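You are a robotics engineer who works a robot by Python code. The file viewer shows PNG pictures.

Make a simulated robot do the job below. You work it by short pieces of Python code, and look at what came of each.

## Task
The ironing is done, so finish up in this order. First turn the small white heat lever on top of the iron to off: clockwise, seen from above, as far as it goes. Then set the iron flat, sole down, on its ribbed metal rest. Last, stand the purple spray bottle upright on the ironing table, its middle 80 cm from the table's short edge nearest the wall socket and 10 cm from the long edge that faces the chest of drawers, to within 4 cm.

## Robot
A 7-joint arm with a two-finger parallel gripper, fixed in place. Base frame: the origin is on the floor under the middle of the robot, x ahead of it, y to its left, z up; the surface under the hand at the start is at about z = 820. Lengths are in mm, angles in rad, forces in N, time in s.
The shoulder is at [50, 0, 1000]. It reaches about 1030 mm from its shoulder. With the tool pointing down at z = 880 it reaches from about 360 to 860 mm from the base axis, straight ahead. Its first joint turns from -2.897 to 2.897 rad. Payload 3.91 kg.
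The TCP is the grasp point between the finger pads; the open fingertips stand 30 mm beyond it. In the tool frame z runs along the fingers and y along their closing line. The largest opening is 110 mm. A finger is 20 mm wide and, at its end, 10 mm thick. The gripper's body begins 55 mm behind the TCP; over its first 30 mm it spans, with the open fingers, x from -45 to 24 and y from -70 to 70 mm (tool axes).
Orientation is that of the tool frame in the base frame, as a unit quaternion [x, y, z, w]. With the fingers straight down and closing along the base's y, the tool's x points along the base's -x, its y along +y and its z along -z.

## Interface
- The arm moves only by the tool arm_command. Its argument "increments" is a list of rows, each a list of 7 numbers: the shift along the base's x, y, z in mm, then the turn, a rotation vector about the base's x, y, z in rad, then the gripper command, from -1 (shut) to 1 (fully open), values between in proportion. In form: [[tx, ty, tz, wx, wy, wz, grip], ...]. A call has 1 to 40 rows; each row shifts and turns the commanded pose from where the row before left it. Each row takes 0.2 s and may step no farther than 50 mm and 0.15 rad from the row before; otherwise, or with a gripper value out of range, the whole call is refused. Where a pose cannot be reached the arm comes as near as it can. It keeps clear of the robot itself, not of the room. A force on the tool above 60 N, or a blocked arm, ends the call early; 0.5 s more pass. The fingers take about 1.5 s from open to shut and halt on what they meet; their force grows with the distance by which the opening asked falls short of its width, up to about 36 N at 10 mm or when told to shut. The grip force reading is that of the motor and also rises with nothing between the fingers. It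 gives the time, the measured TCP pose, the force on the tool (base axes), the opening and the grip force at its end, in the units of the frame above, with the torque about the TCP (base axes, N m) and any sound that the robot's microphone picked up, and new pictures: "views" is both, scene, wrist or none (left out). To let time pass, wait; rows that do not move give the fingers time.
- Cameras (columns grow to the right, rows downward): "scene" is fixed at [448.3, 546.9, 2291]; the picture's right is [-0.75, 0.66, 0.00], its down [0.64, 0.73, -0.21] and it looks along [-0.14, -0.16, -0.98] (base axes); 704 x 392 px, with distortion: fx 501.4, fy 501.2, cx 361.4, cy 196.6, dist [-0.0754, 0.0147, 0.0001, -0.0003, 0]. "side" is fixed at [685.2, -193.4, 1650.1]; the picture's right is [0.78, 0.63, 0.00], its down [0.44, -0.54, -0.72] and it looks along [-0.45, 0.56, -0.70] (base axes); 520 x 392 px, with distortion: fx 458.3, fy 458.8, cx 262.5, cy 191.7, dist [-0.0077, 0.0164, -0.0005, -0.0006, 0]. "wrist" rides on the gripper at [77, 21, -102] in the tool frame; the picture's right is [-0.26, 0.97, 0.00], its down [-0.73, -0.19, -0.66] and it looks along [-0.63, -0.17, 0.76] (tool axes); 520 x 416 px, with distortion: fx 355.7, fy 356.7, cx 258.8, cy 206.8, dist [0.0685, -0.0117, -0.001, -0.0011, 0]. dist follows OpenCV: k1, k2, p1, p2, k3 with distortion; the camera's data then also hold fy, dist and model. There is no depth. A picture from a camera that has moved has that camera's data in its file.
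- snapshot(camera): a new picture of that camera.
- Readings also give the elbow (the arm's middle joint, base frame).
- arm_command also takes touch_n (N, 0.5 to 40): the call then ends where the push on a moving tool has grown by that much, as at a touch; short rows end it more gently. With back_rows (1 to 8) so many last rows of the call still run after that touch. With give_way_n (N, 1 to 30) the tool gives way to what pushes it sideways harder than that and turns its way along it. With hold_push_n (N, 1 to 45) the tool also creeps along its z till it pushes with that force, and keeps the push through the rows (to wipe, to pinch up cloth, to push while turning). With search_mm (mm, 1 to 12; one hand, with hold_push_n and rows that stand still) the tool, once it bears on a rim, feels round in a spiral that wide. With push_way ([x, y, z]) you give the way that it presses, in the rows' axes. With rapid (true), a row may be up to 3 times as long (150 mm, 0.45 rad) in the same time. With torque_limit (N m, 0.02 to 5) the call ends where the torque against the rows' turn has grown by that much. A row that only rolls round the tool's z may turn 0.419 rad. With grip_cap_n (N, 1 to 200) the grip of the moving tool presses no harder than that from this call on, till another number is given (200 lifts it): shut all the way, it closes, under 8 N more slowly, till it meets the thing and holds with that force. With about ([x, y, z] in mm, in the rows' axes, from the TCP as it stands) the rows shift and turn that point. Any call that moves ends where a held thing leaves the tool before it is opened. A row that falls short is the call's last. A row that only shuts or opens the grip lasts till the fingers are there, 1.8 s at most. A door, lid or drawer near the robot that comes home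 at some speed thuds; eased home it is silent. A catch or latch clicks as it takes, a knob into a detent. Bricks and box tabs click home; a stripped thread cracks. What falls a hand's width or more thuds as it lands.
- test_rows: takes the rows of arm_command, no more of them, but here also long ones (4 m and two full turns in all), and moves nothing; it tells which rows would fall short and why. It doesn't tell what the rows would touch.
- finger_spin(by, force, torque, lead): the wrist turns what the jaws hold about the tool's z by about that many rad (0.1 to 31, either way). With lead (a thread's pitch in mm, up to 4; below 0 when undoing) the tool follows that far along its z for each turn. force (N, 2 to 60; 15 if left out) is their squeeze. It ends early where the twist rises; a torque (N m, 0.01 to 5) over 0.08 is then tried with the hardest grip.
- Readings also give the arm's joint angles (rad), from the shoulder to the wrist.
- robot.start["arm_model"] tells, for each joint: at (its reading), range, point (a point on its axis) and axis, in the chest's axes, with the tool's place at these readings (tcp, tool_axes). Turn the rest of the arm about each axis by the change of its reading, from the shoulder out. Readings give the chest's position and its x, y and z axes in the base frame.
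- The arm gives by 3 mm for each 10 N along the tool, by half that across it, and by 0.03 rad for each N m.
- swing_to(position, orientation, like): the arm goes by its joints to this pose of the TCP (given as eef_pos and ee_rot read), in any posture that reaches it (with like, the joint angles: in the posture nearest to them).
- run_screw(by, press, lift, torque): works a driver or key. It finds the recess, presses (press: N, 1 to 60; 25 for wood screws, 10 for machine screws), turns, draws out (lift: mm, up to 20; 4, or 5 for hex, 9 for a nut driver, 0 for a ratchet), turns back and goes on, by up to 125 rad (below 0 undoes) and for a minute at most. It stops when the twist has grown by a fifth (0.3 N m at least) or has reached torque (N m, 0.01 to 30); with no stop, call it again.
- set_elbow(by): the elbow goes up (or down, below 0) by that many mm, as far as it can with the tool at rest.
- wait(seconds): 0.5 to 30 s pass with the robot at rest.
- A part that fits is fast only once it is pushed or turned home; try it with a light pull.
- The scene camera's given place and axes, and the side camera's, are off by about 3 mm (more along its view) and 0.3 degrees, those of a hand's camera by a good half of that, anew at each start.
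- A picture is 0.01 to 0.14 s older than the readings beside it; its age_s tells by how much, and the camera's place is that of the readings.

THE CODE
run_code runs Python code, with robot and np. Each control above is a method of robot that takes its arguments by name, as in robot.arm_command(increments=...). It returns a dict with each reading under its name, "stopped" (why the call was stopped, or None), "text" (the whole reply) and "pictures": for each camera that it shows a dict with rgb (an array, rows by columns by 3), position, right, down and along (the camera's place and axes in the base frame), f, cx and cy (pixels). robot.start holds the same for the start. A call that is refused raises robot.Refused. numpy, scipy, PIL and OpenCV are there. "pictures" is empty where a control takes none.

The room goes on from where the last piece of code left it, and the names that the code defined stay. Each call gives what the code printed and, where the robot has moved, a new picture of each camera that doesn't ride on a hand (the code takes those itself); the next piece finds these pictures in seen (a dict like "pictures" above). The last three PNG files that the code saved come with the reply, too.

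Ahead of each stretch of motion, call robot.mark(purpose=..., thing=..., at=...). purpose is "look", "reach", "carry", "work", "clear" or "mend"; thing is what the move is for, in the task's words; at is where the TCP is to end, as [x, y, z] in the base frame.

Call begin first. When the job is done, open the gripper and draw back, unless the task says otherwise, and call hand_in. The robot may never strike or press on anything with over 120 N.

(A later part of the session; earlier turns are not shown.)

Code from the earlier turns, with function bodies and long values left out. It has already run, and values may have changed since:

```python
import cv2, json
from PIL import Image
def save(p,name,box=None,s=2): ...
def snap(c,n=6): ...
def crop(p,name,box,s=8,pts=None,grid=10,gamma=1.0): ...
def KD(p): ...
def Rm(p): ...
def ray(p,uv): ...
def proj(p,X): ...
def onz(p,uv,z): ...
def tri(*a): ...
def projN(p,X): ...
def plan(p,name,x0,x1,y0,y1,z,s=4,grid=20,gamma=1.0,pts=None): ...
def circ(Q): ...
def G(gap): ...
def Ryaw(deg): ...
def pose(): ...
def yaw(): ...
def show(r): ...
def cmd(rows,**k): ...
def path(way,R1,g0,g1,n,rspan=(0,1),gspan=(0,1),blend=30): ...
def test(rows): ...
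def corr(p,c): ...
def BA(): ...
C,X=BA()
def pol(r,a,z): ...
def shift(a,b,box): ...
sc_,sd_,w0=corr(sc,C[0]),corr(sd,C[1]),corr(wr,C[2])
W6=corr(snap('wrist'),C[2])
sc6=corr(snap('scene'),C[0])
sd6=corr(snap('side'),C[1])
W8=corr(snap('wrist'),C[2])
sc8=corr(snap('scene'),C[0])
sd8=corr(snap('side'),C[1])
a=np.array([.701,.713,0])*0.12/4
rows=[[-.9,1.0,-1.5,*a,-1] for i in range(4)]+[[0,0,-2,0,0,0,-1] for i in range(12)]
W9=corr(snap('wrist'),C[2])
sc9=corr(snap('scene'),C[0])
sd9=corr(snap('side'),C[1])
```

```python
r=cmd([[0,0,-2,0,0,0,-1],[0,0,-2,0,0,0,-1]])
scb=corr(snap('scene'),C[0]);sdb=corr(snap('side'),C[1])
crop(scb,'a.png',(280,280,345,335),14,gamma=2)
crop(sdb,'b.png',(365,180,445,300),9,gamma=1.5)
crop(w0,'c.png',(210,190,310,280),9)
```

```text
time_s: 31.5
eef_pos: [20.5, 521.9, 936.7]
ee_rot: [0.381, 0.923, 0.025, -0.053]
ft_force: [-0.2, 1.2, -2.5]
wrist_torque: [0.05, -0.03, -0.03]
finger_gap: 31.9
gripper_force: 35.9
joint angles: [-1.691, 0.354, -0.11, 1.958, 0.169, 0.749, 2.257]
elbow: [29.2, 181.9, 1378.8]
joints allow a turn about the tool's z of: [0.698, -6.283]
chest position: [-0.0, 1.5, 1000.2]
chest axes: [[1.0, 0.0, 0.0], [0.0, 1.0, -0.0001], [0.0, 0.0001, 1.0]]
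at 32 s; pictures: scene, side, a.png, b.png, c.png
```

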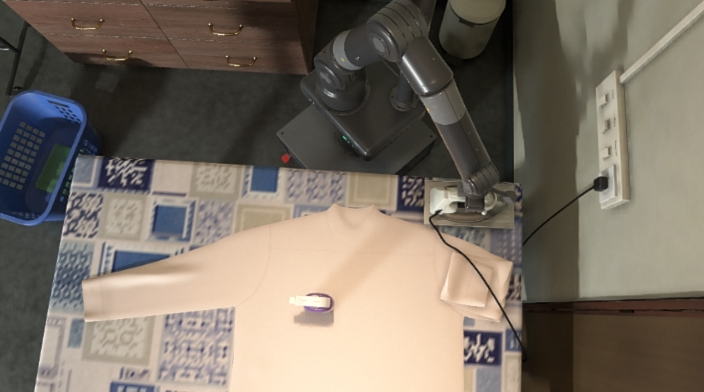

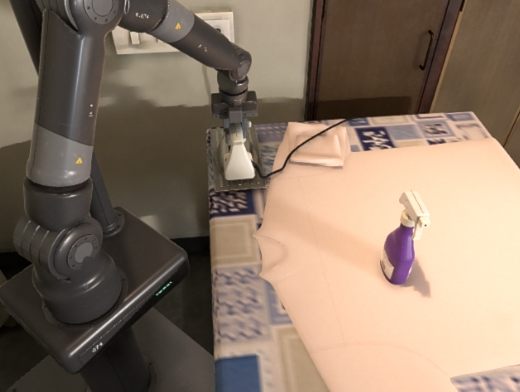

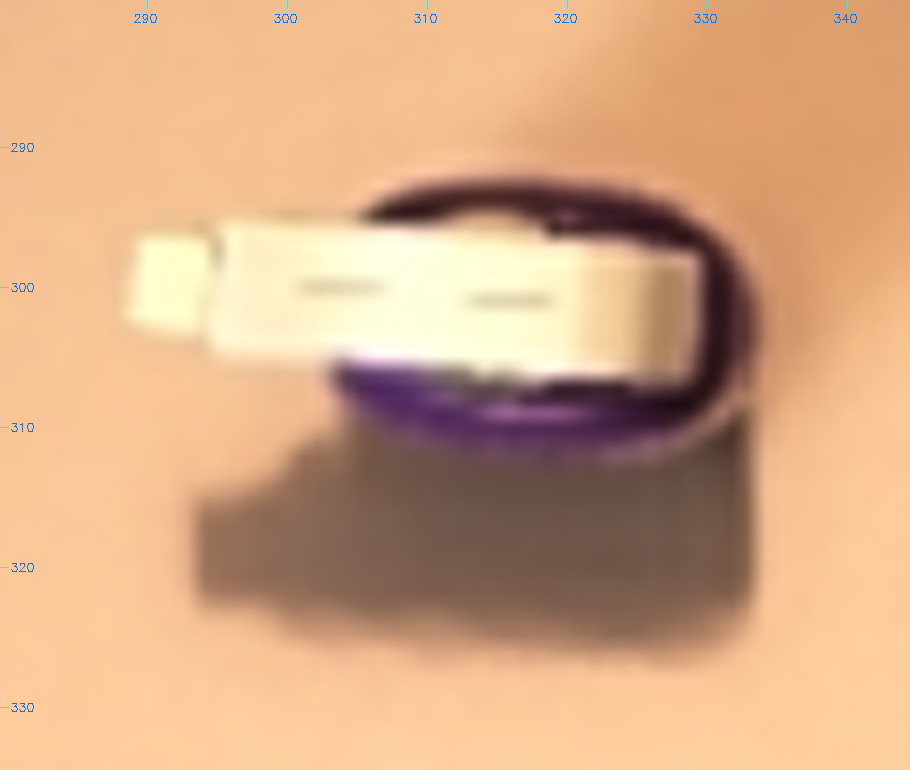

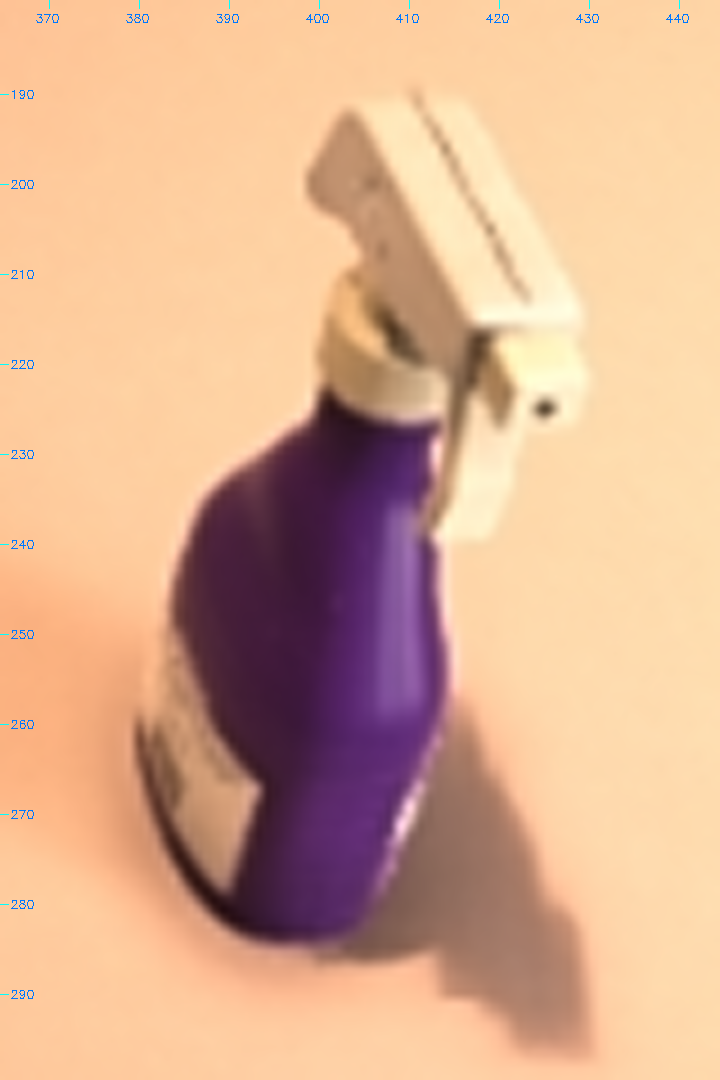

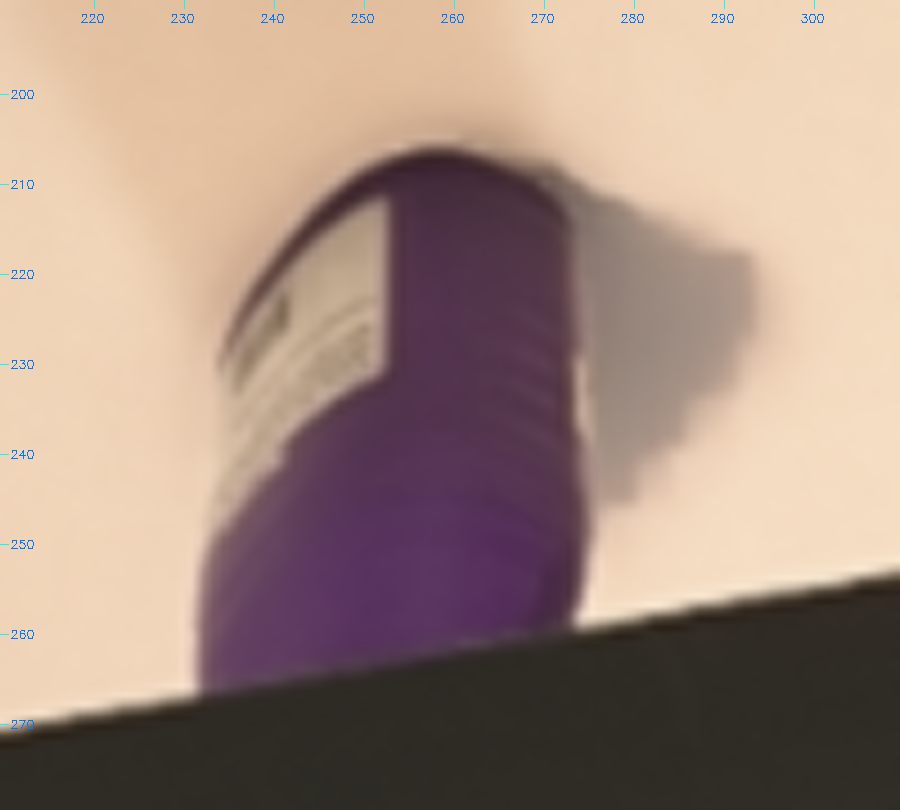

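```python
print('front top L',tri((scb,(295.5,295.3)),(sdb,(416.5,215.8))))
print('front top R',tri((scb,(294.5,304.5)),(sdb,(429,215.3))))
print('nozzle',tri((scb,(288.8,299.5)),(sdb,(425.1,224.9))))
print('rear top',tri((scb,(324.5,301.7)),(sdb,(410.7,190.5))))
print('collar',tri((scb,(314.5,301)),(sdb,(408,217.5))))
for z in [880,900]: print('body centre',z,onz(scb,(318,302.3),z))
e1=np.array([1,-1,0])/2**.5;e2=np.array([1,1,0])/2**.5
def tabview(p,name,a0,a1,b0,b1,z,s,O=np.array([-157,582,0.]),grid=50,pts=None):
    A,B=np.meshgrid(np.arange(a0,a1,1/s),np.arange(b1,b0,-1/s))
    Xw=O+A[...,None]*e1+B[...,None]*e2+[0,0,z];uv=projN(p,Xw).reshape(*A.shape,2).astype(np.float32)
    im=np.ascontiguousarray(np.clip(cv2.remap(p['rgb'].astype(np.float32),uv[...,0],uv[...,1],cv2.INTER_CUBIC),0,255).astype(np.uint8))
    for a in range(int(np.ceil(a0/grid))*grid,a1,grid):
        cv2.putText(im,str(a),(int((a-a0)*s)-12,12),0,.35,(0,160,255),1)
        for b in range(int(np.ceil(b0/grid))*grid,b1,grid): cv2.circle(im,(int((a-a0)*s),int((b1-b)*s)),1,(255,0,0),-1)
    for b in range(int(np.ceil(b0/grid))*grid,b1,grid): cv2.putText(im,str(b),(2,int((b1-b)*s)+4),0,.35,(0,160,255),1)
    Image.fromarray(im).save(name)
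tabview(scb,'a.png',-60,1440,-80,620,818,1.0)
tabview(sdb,'b.png',-60,900,-80,920,818,1.1)
```

```text
front top L (array([ 550.96,  421.79, 1041.96]), [0.6, 0.6])
front top R (array([ 567.53,  437.37, 1041.64]), [0.1, 0.1])
nozzle (array([ 570.88,  418.15, 1034.63]), [0.3, 0.3])
rear top (array([ 509.75,  480.65, 1037.04]), [1.8, 1.8])
collar (array([528.13, 459.52, 990.  ]), [0.2, 0.2])
body centre 880 [530.16 461.27 880.  ]
body centre 900 [528.99 462.48 900.  ]
at 32 s; pictures: a.png, b.png
```

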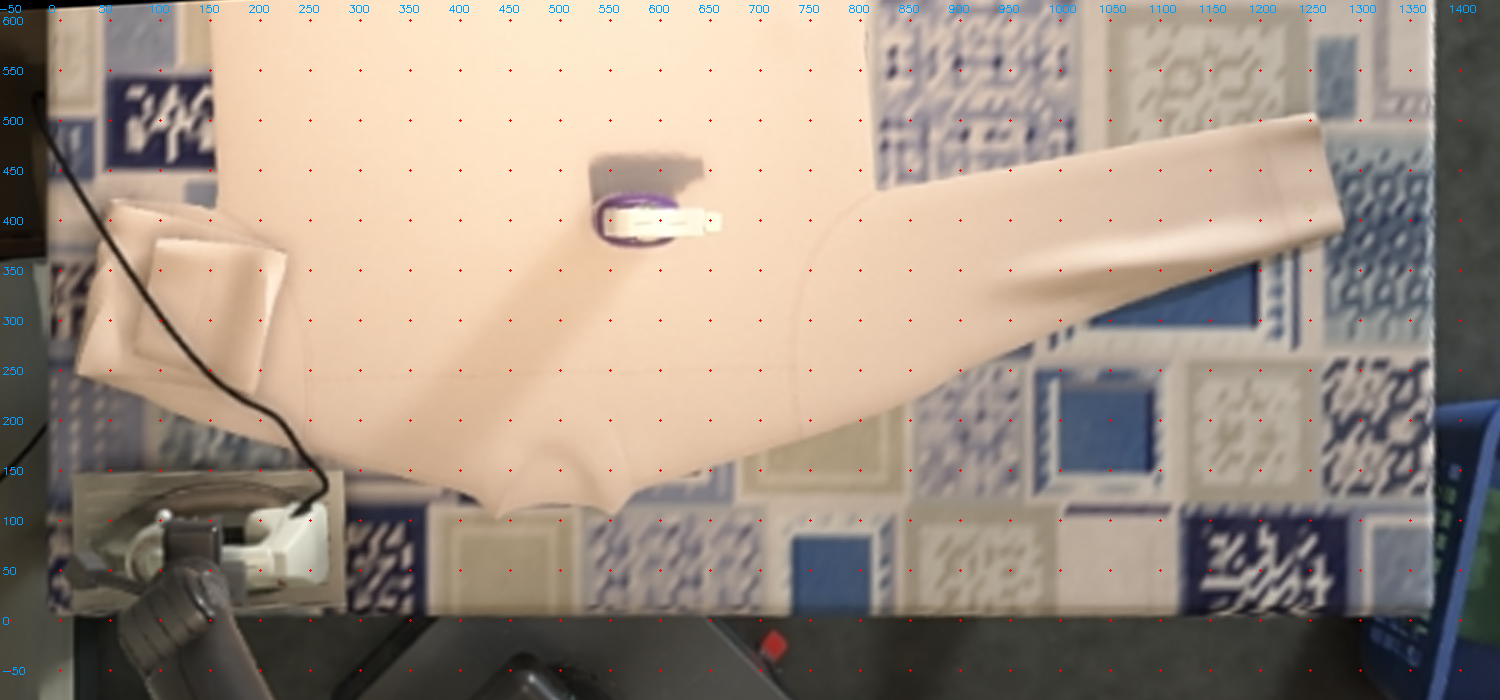

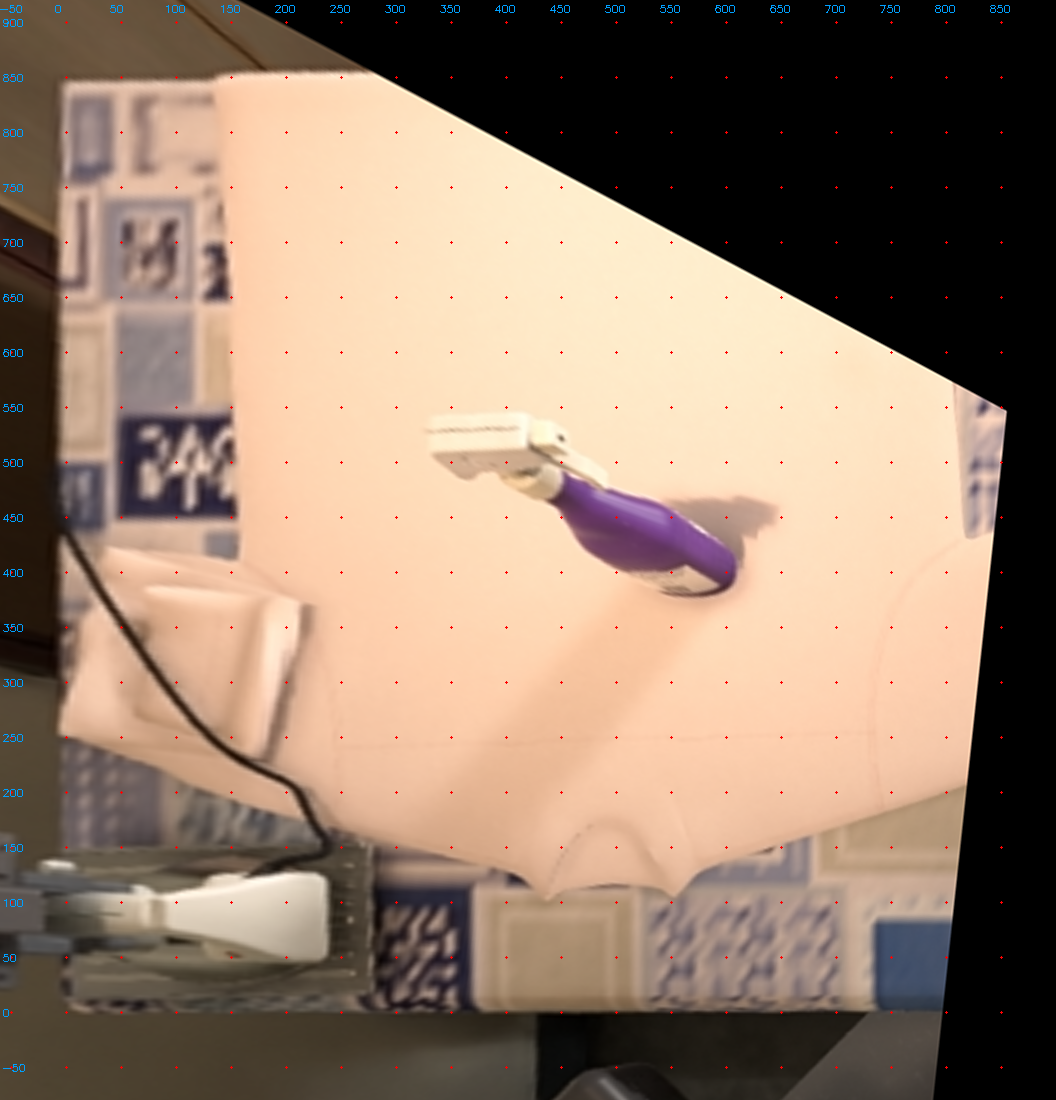

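```python
p,R=pose()
robot.mark(purpose='clear',thing='iron',at=[float(p[0]),float(p[1]),float(p[2])])
r=cmd([[0,0,0,0,0,0,G(58)]])
p,R=pose()
tgt=[529.,460.5,1088.]
rows=path([[p[0]+5,p[1]-5,1030],[420,473,1112],[529,460.5,1112],tgt],Ryaw(134.3),58,58,20,rspan=(.12,.7),blend=35)
print(np.linalg.norm(np.array(rows)[:,:3],axis=1).max())
Wr=corr(snap('wrist'),C[2]);save(Wr,'c.png')
assert r['finger_gap']>50
robot.mark(purpose='reach',thing='purple spray bottle',at=tgt)
r=cmd(rows)
W10=corr(snap('wrist'),C[2]);save(W10,'a.png')
sc10=corr(snap('scene'),C[0]);sd10=corr(snap('side'),C[1])
save(np.hstack([sc10['rgb'][150:260,410:530],sd10['rgb'][100:210,190:290]]),'b.png',s=6)
```

```text
time_s: 33.4
eef_pos: [20.4, 522.4, 936.8]
ee_rot: [0.381, 0.923, 0.025, -0.053]
ft_force: [0.7, -1.5, 0.1]
mean force: [-0.15, -0.31, -2.17]
wrist_torque: [0.0, -0.03, 0.03]
finger_gap: 57.6
gripper_force: 0.0
joint angles: [-1.691, 0.356, -0.108, 1.957, 0.169, 0.75, 2.257]
elbow: [29.2, 181.9, 1378.8]
joints allow a turn about the tool's z of: [0.698, -6.283]
chest position: [-0.0, 1.5, 1000.2]
chest axes: [[1.0, 0.0, 0.0], [0.0, 1.0, -0.0001], [0.0, 0.0001, 1.0]]
36.23245154037442
time_s: 37.7
eef_pos: [527.7, 459.2, 1083.3]
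ee_rot: [0.387, 0.922, -0.003, -0.001]
ft_force: [0.1, 0.2, 0.1]
wrist_torque: [0.01, -0.03, -0.01]
finger_gap: 57.6
gripper_force: 0.0
joint angles: [-0.962, 0.604, -0.335, 1.183, 0.19, 1.391, 1.443]
elbow: [214.3, 213.4, 1322.2]
joints allow a turn about the tool's z of: [1.745, -4.887]
chest position: [-0.0, 1.5, 1000.2]
chest axes: [[1.0, 0.0, 0.0], [0.0, 1.0, -0.0001], [0.0, 0.0001, 1.0]]
at 38 s; pictures: scene, side, c.png, a.png, b.png
```

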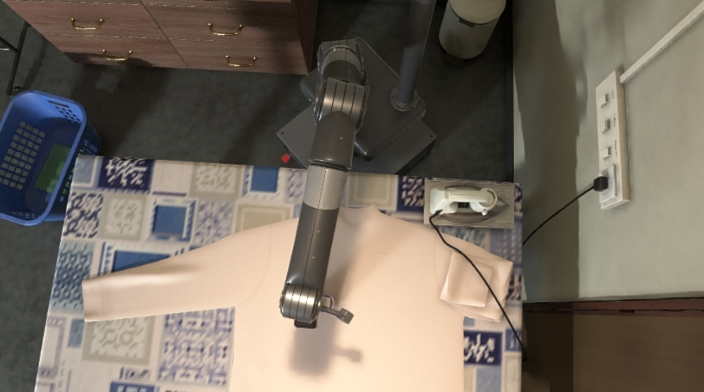

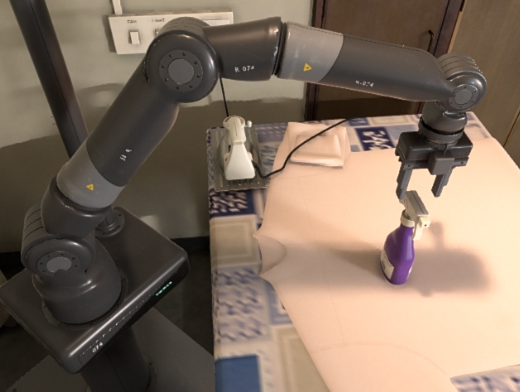

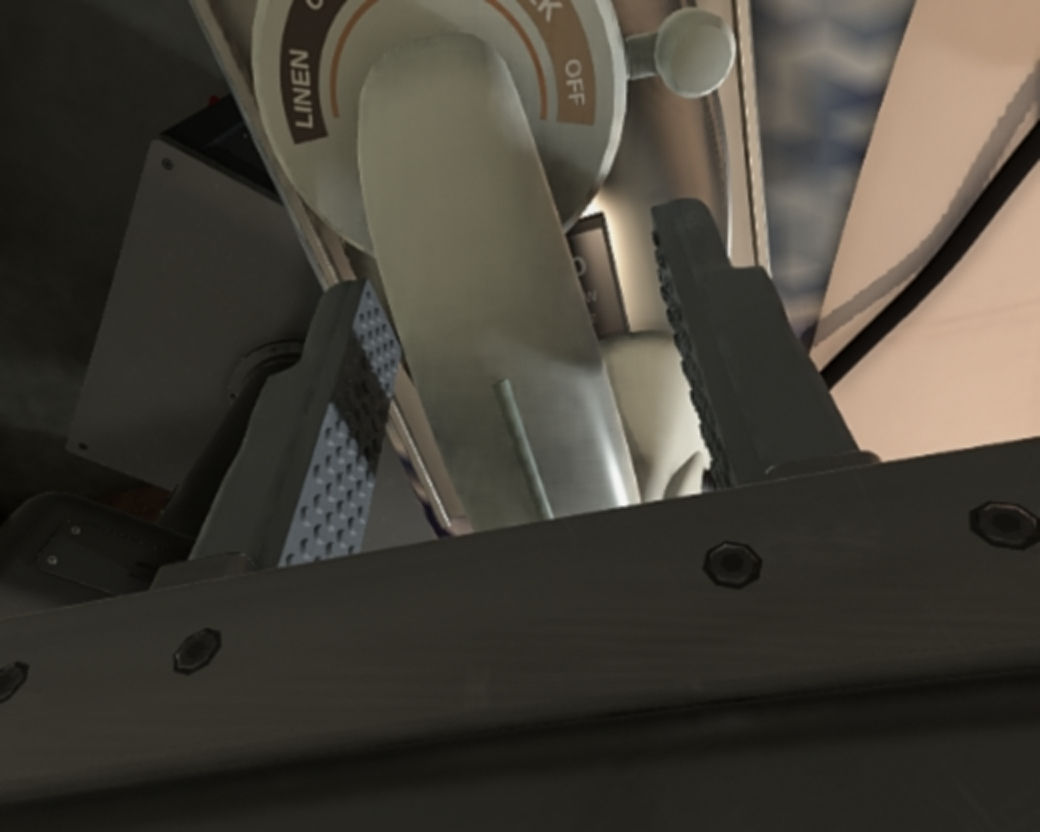

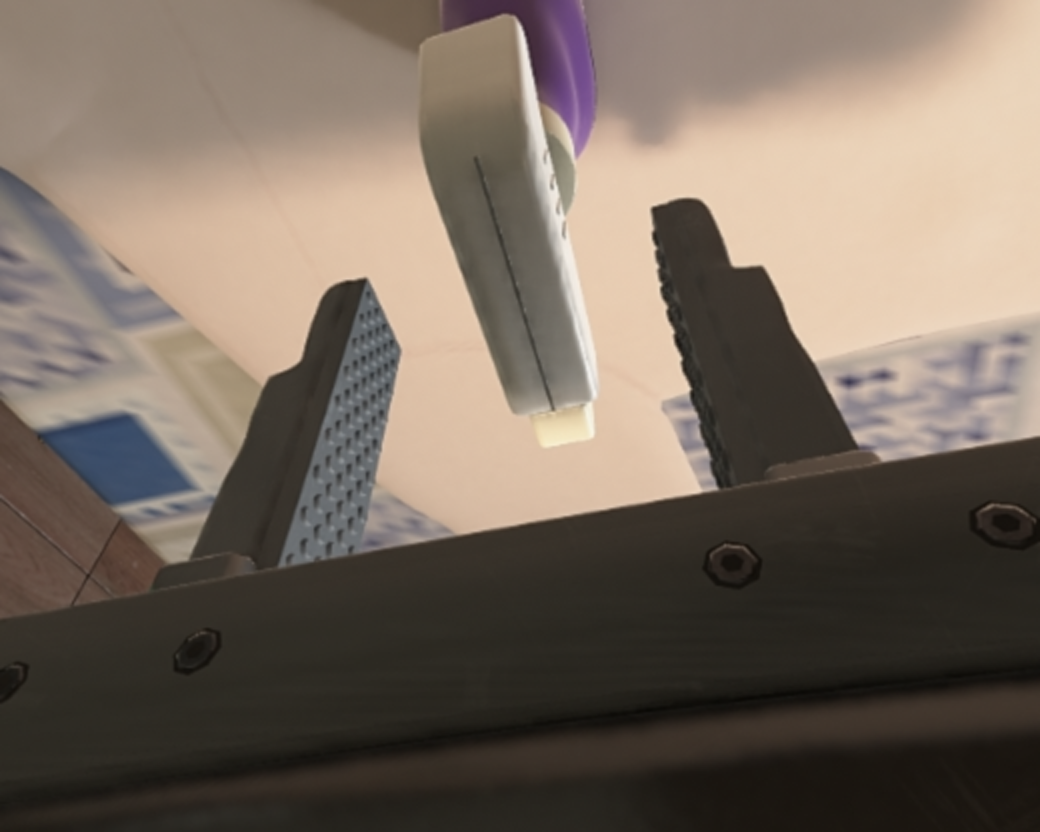

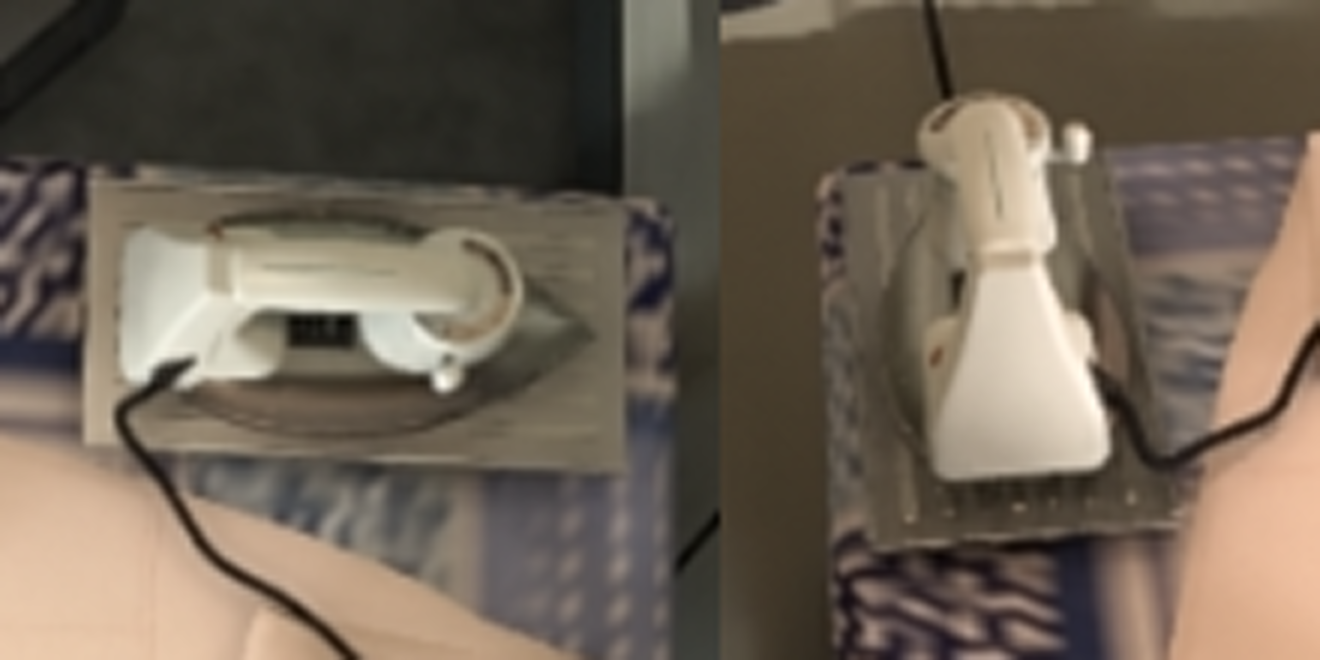

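```python
print(tri((W10,(276,204)),(sdb,(423.7,214.5))), tri((W10,(238,78.5)),(sdb,(410.7,190))))
for z in [1038,1042]:
    A=onz(W10,(245,104),z);B=onz(W10,(275,201),z);print(A,B,np.degrees(np.arctan2(*(A-B)[1::-1])),(A-pose()[0])@e2,(B-pose()[0])@e2)
print(tri((W10,(288,90)),(sdb,(415,216))))
ang=np.linspace(0,6.28,24)
pts=[[529+15*np.cos(t),460.5+15*np.sin(t),z] for t in ang for z in (982,1000)]+[np.array([529,460.5,819])+e1*41*np.cos(t)+e2*25*np.sin(t) for t in ang]
crop(sdb,'a.png',(365,180,445,300),9,gamma=1.5,pts=pts)
crop(W10,'b.png',(190,0,330,230),4,pts=pts,grid=20)
```

```text
(array([ 558.28,  428.47, 1045.24]), [1.8, 1.8]) (array([ 510.85,  476.19, 1042.32]), [1.6, 1.6])
[ 517.71  465.7  1038.  ] [ 558.27  424.42 1038.  ] 134.49002247633453 -2.4665674638551534 -2.9816660992476107
[ 516.96  467.43 1042.  ] [ 556.43  427.25 1042.  ] 134.4900224763345 -1.777798142804444 -2.279089604325907
(array([540.22, 466.03, 996.72]), [2.1, 2.1])
at 38 s; pictures: a.png, b.png
```

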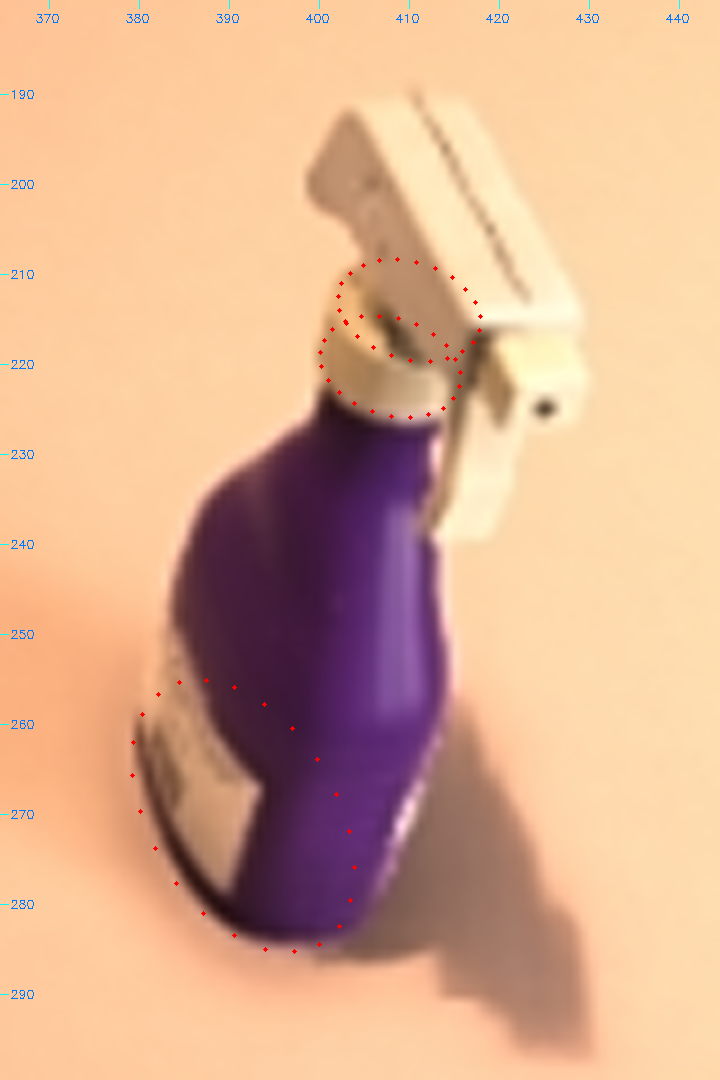

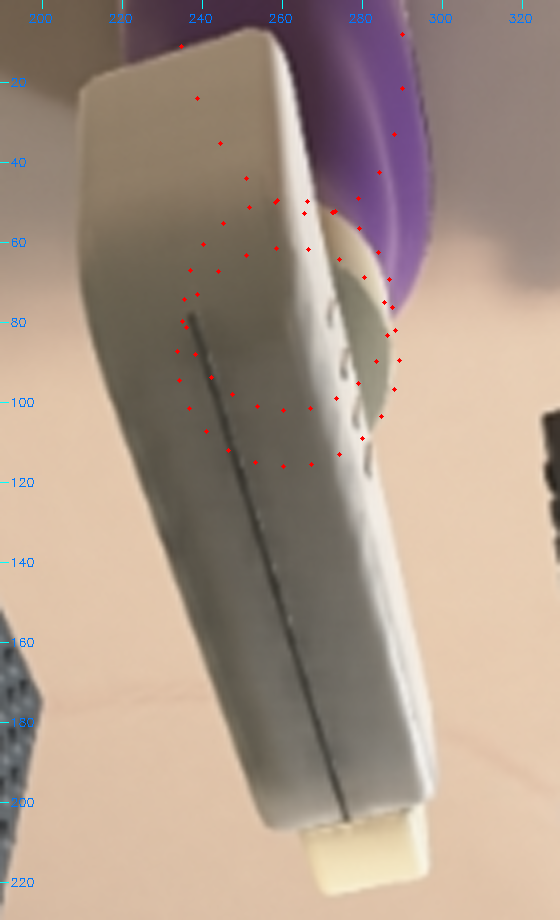

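```python
tgt=[527.2,457.8,1036.]
robot.mark(purpose='reach',thing='purple spray bottle',at=tgt)
r=cmd(path([tgt],Ryaw(134.5),58,58,6)+[[0]*6+[-1]],grip_cap_n=25)
W11=corr(snap('wrist'),C[2]);save(W11,'a.png')
crop(snap('side'),'b.png',(350,140,480,300),6)
PG=pose()[0]
```

```text
time_s: 41.1
eef_pos: [527.5, 459.2, 1035.2]
ee_rot: [0.388, 0.922, 0.001, 0.002]
ft_force: [-0.7, 0.5, 0.4]
wrist_torque: [0.04, -0.04, 0.02]
finger_gap: 23.9
gripper_force: 24.1
joint angles: [-0.965, 0.614, -0.326, 1.285, 0.195, 1.271, 1.433]
elbow: [217.4, 215.2, 1319.3]
joints allow a turn about the tool's z of: [1.745, -4.887]
chest position: [0.1, 1.5, 1000.2]
chest axes: [[1.0, 0.0, -0.0001], [0.0, 1.0, -0.0001], [0.0001, 0.0001, 1.0]]
at 41 s; pictures: scene, side, a.png, b.png
```

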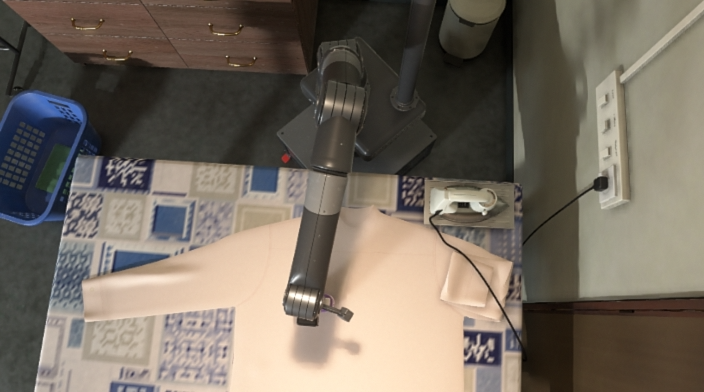

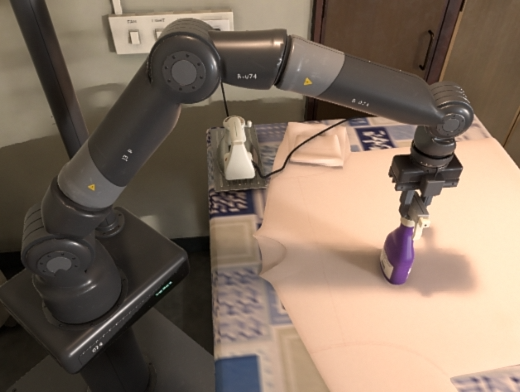

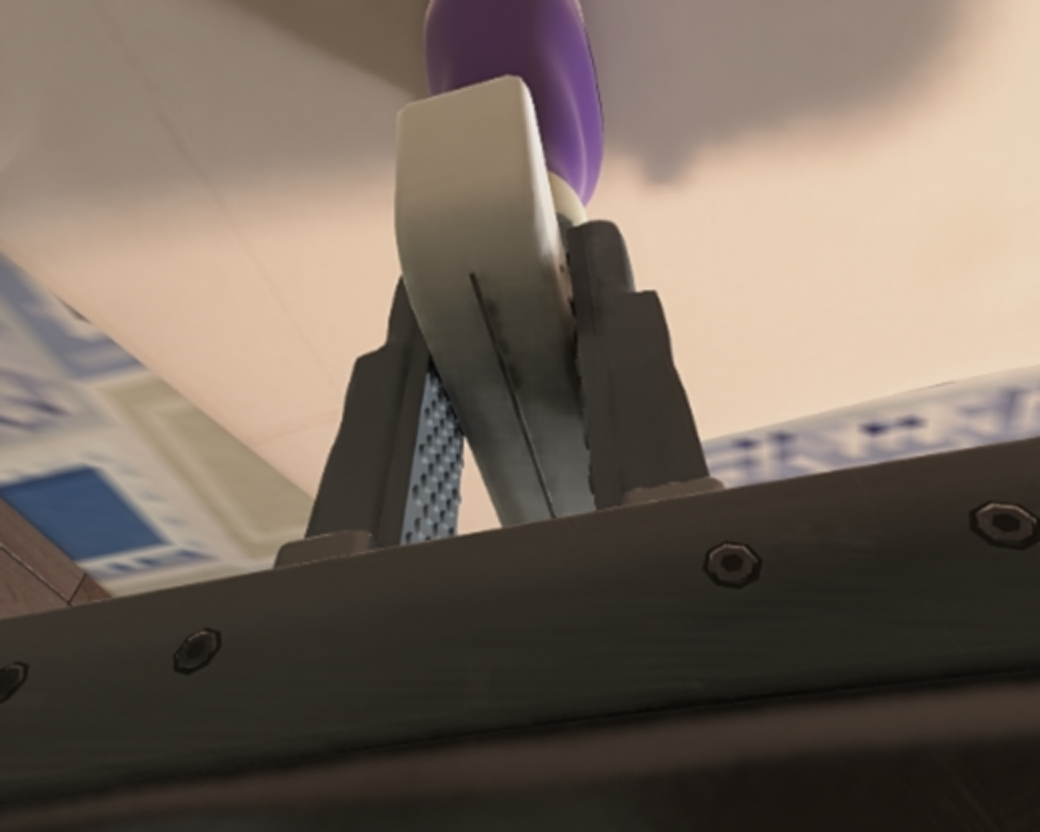

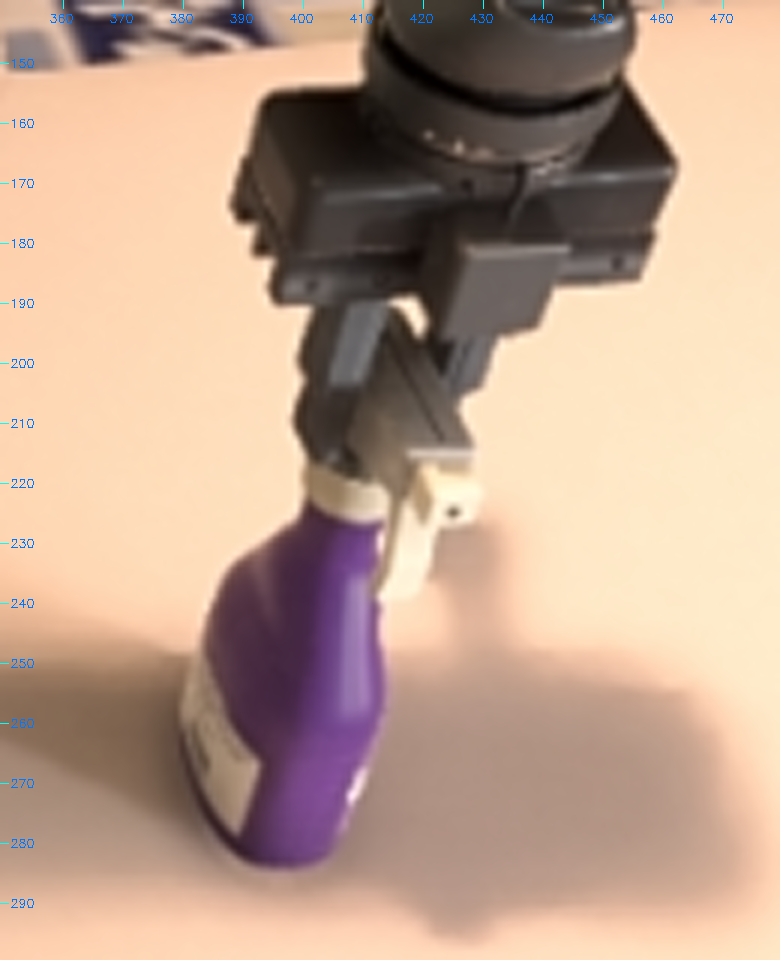

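```python
BT=[473.2,94.8,1034.]
robot.mark(purpose='carry',thing='purple spray bottle',at=BT)
p,R=pose()
rows=path([[p[0],p[1],1082],[BT[0],BT[1],1082],[BT[0],BT[1],1046]],None,0,0,20,blend=30)
test(rows)
r=cmd(rows)
W12=corr(snap('wrist'),C[2]);save(np.hstack([W11['rgb'],W12['rgb']]),'a.png',s=1.3)
sc12=corr(snap('scene'),C[0]);sd12=corr(snap('side'),C[1])
tabview(W12,'b.png',600,1300,-100,400,818,1.5)
```

```text
every row is in reach
time_s: 45.4
eef_pos: [473.3, 93.1, 1047.3]
ee_rot: [0.388, 0.922, 0.001, 0.0]
ft_force: [0.4, -0.7, -5.3]
wrist_torque: [0.01, 0.01, -0.01]
finger_gap: 23.9
gripper_force: 24.6
joint angles: [-0.705, 0.072, -0.511, 2.028, 0.044, 1.051, 0.969]
elbow: [114.1, 27.3, 1415.1]
joints allow a turn about the tool's z of: [2.094, -4.014]
chest position: [0.1, 1.5, 1000.2]
chest axes: [[1.0, 0.0, -0.0002], [0.0, 1.0, -0.0001], [0.0002, 0.0001, 1.0]]
at 45 s; pictures: scene, side, a.png, b.png
```

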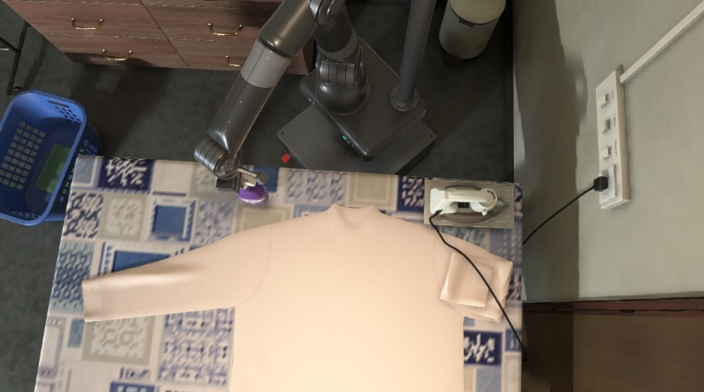

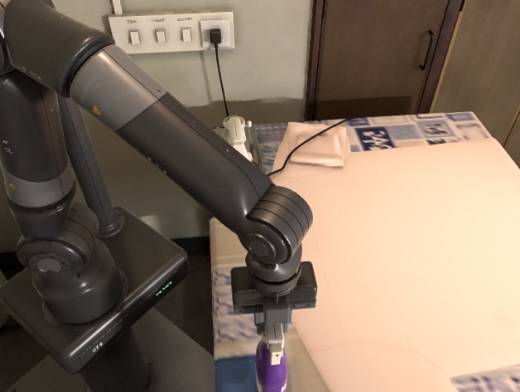

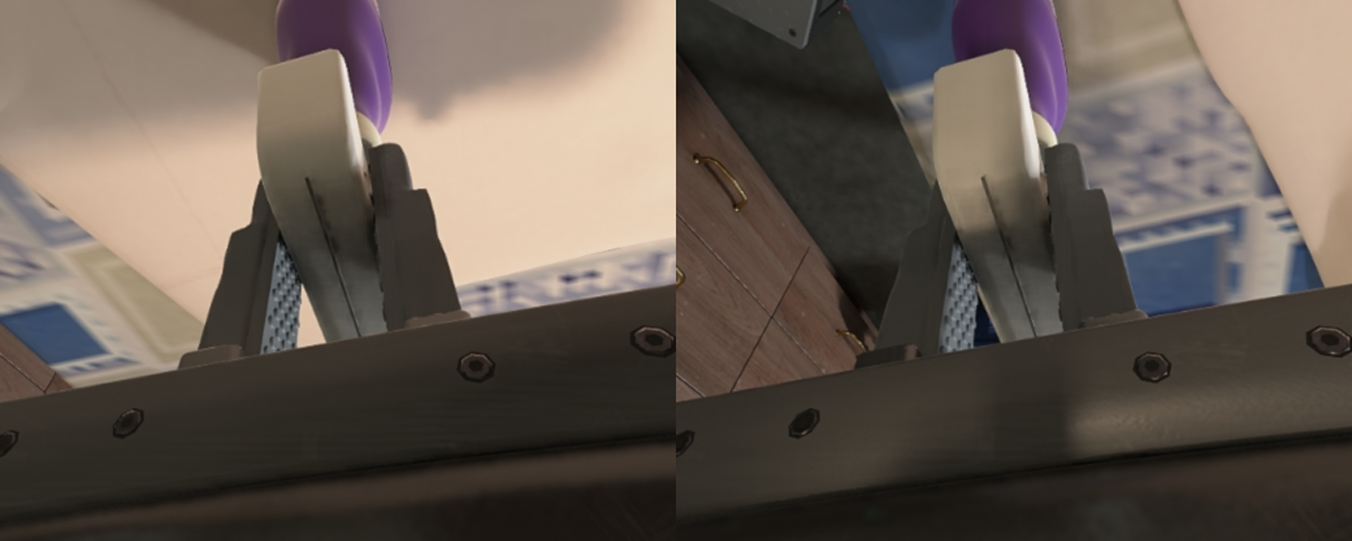

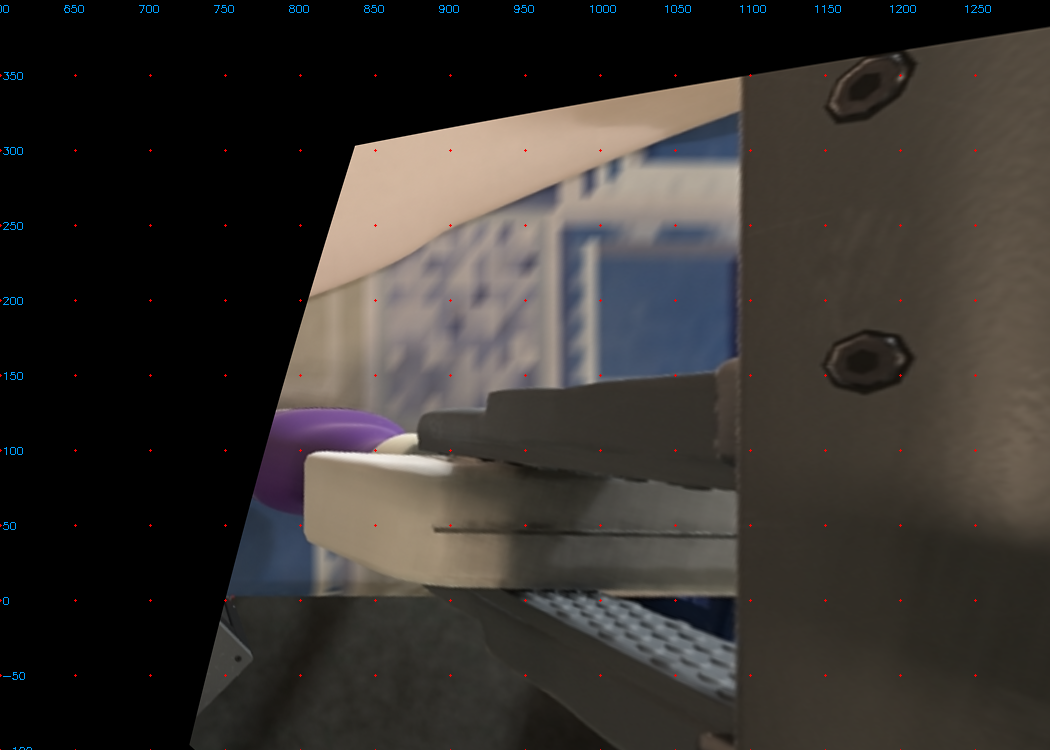

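```python
rows=[[.3,.5,-3,0,0,0,-1]]*2+[[0,0,-1.5,0,0,0,-1]]*11+[[0,0,-1.5,0,0,0,-1]]
r=cmd(rows,touch_n=4,back_rows=1)
W13=corr(snap('wrist'),C[2]);save(np.hstack([W12['rgb'],W13['rgb']]),'a.png',s=1.3)
```

```text
time_s: 48.1
eef_pos: [474.5, 94.2, 1034.1]
ee_rot: [0.387, 0.922, 0.0, -0.001]
ft_force: [0.3, -0.1, 0.7]
wrist_torque: [0.0, 0.1, 0.02]
finger_gap: 23.9
gripper_force: 24.1
joint angles: [-0.7, 0.089, -0.508, 2.044, 0.052, 1.021, 0.962]
elbow: [116.4, 30.4, 1414.6]
joints allow a turn about the tool's z of: [2.094, -4.014]
a touch in row 9; it went on from row 14
chest position: [-0.0, 1.4, 1000.2]
chest axes: [[1.0, 0.0, 0.0], [0.0, 1.0, 0.0], [0.0, 0.0, 1.0]]
at 48 s; pictures: scene, side, a.png
```

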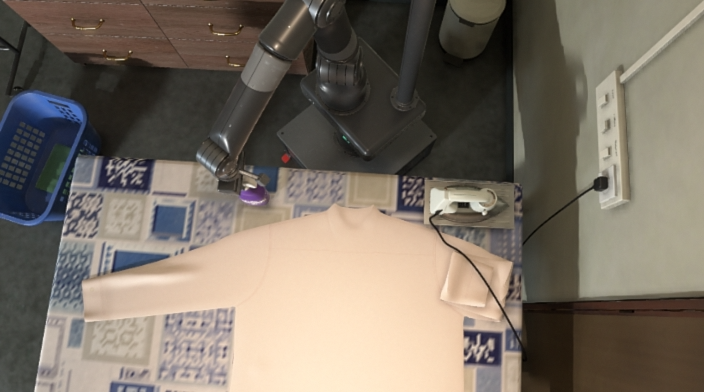

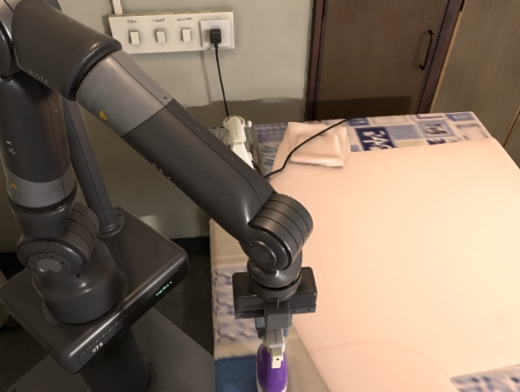

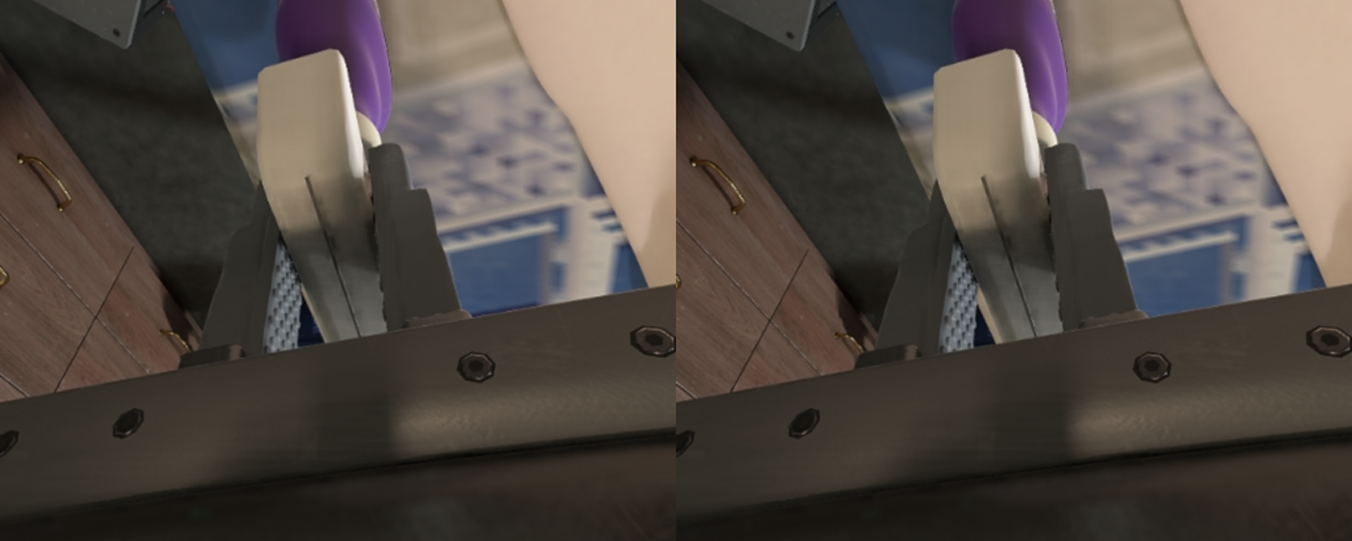

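```python
p,R=pose();tgt=[float(p[0]),float(p[1]),1190.]
robot.mark(purpose='clear',thing='purple spray bottle',at=tgt)
rows=[[0]*6+[G(56)]]+path([tgt],None,56,110,8,gspan=(0,.6))
test(rows)
r=cmd(rows)
W14=corr(snap('wrist'),C[2]);sc14=corr(snap('scene'),C[0]);sd14=corr(snap('side'),C[1])
save(W14,'a.png',s=1.5)
tabview(sc14,'b.png',-60,1000,-120,560,818,1.4)
save(sd14,'c.png')
O=np.array([-157,582,0.]);print('from short edge',(p-O)@e1+10,'from long edge',(p-O)@e2-2)
print('iron shift',shift(sc10,sc14,(428,183,510,225)),'knob',shift(sc10,sc14,(478,207,490,218)),'rest',shift(sc6,sc14,(505,178,520,232)))
print('lamp',tri((sc10,(445.3,187.8)),(sd10,(225.7,159))),'knob',tri((sc10,(483.8,212.7)),(sd10,(249.2,121.8))))
```

```text
every row is in reach
time_s: 51.8
eef_pos: [472.8, 93.6, 1188.8]
ee_rot: [0.387, 0.922, 0.001, 0.0]
ft_force: [0.1, 0.0, 0.5]
wrist_torque: [-0.01, 0.0, 0.01]
finger_gap: 109.8
gripper_force: 0.1
joint angles: [-0.695, -0.021, -0.469, 1.754, -0.009, 1.405, 1.023]
elbow: [81.6, 6.4, 1418.1]
joints allow a turn about the tool's z of: [1.92, -4.014]
chest position: [-0.0, 1.4, 1000.2]
chest axes: [[1.0, 0.0, 0.0], [0.0, 1.0, 0.0], [0.0, 0.0, 1.0]]
from short edge 801.4646201821026 from long edge 99.61124445650687
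iron shift (0.991, array([-0.08, -0.03])) knob (1.0, array([ 0.  , -0.01])) rest (0.958, array([ 0.15, -0.03]))
lamp (array([ 44.08, 455.55, 884.93]), [0.1, 0.1]) knob (array([ 20.91, 580.4 , 921.36]), [1.4, 1.4])
at 52 s; pictures: scene, side, a.png, b.png, c.png
```

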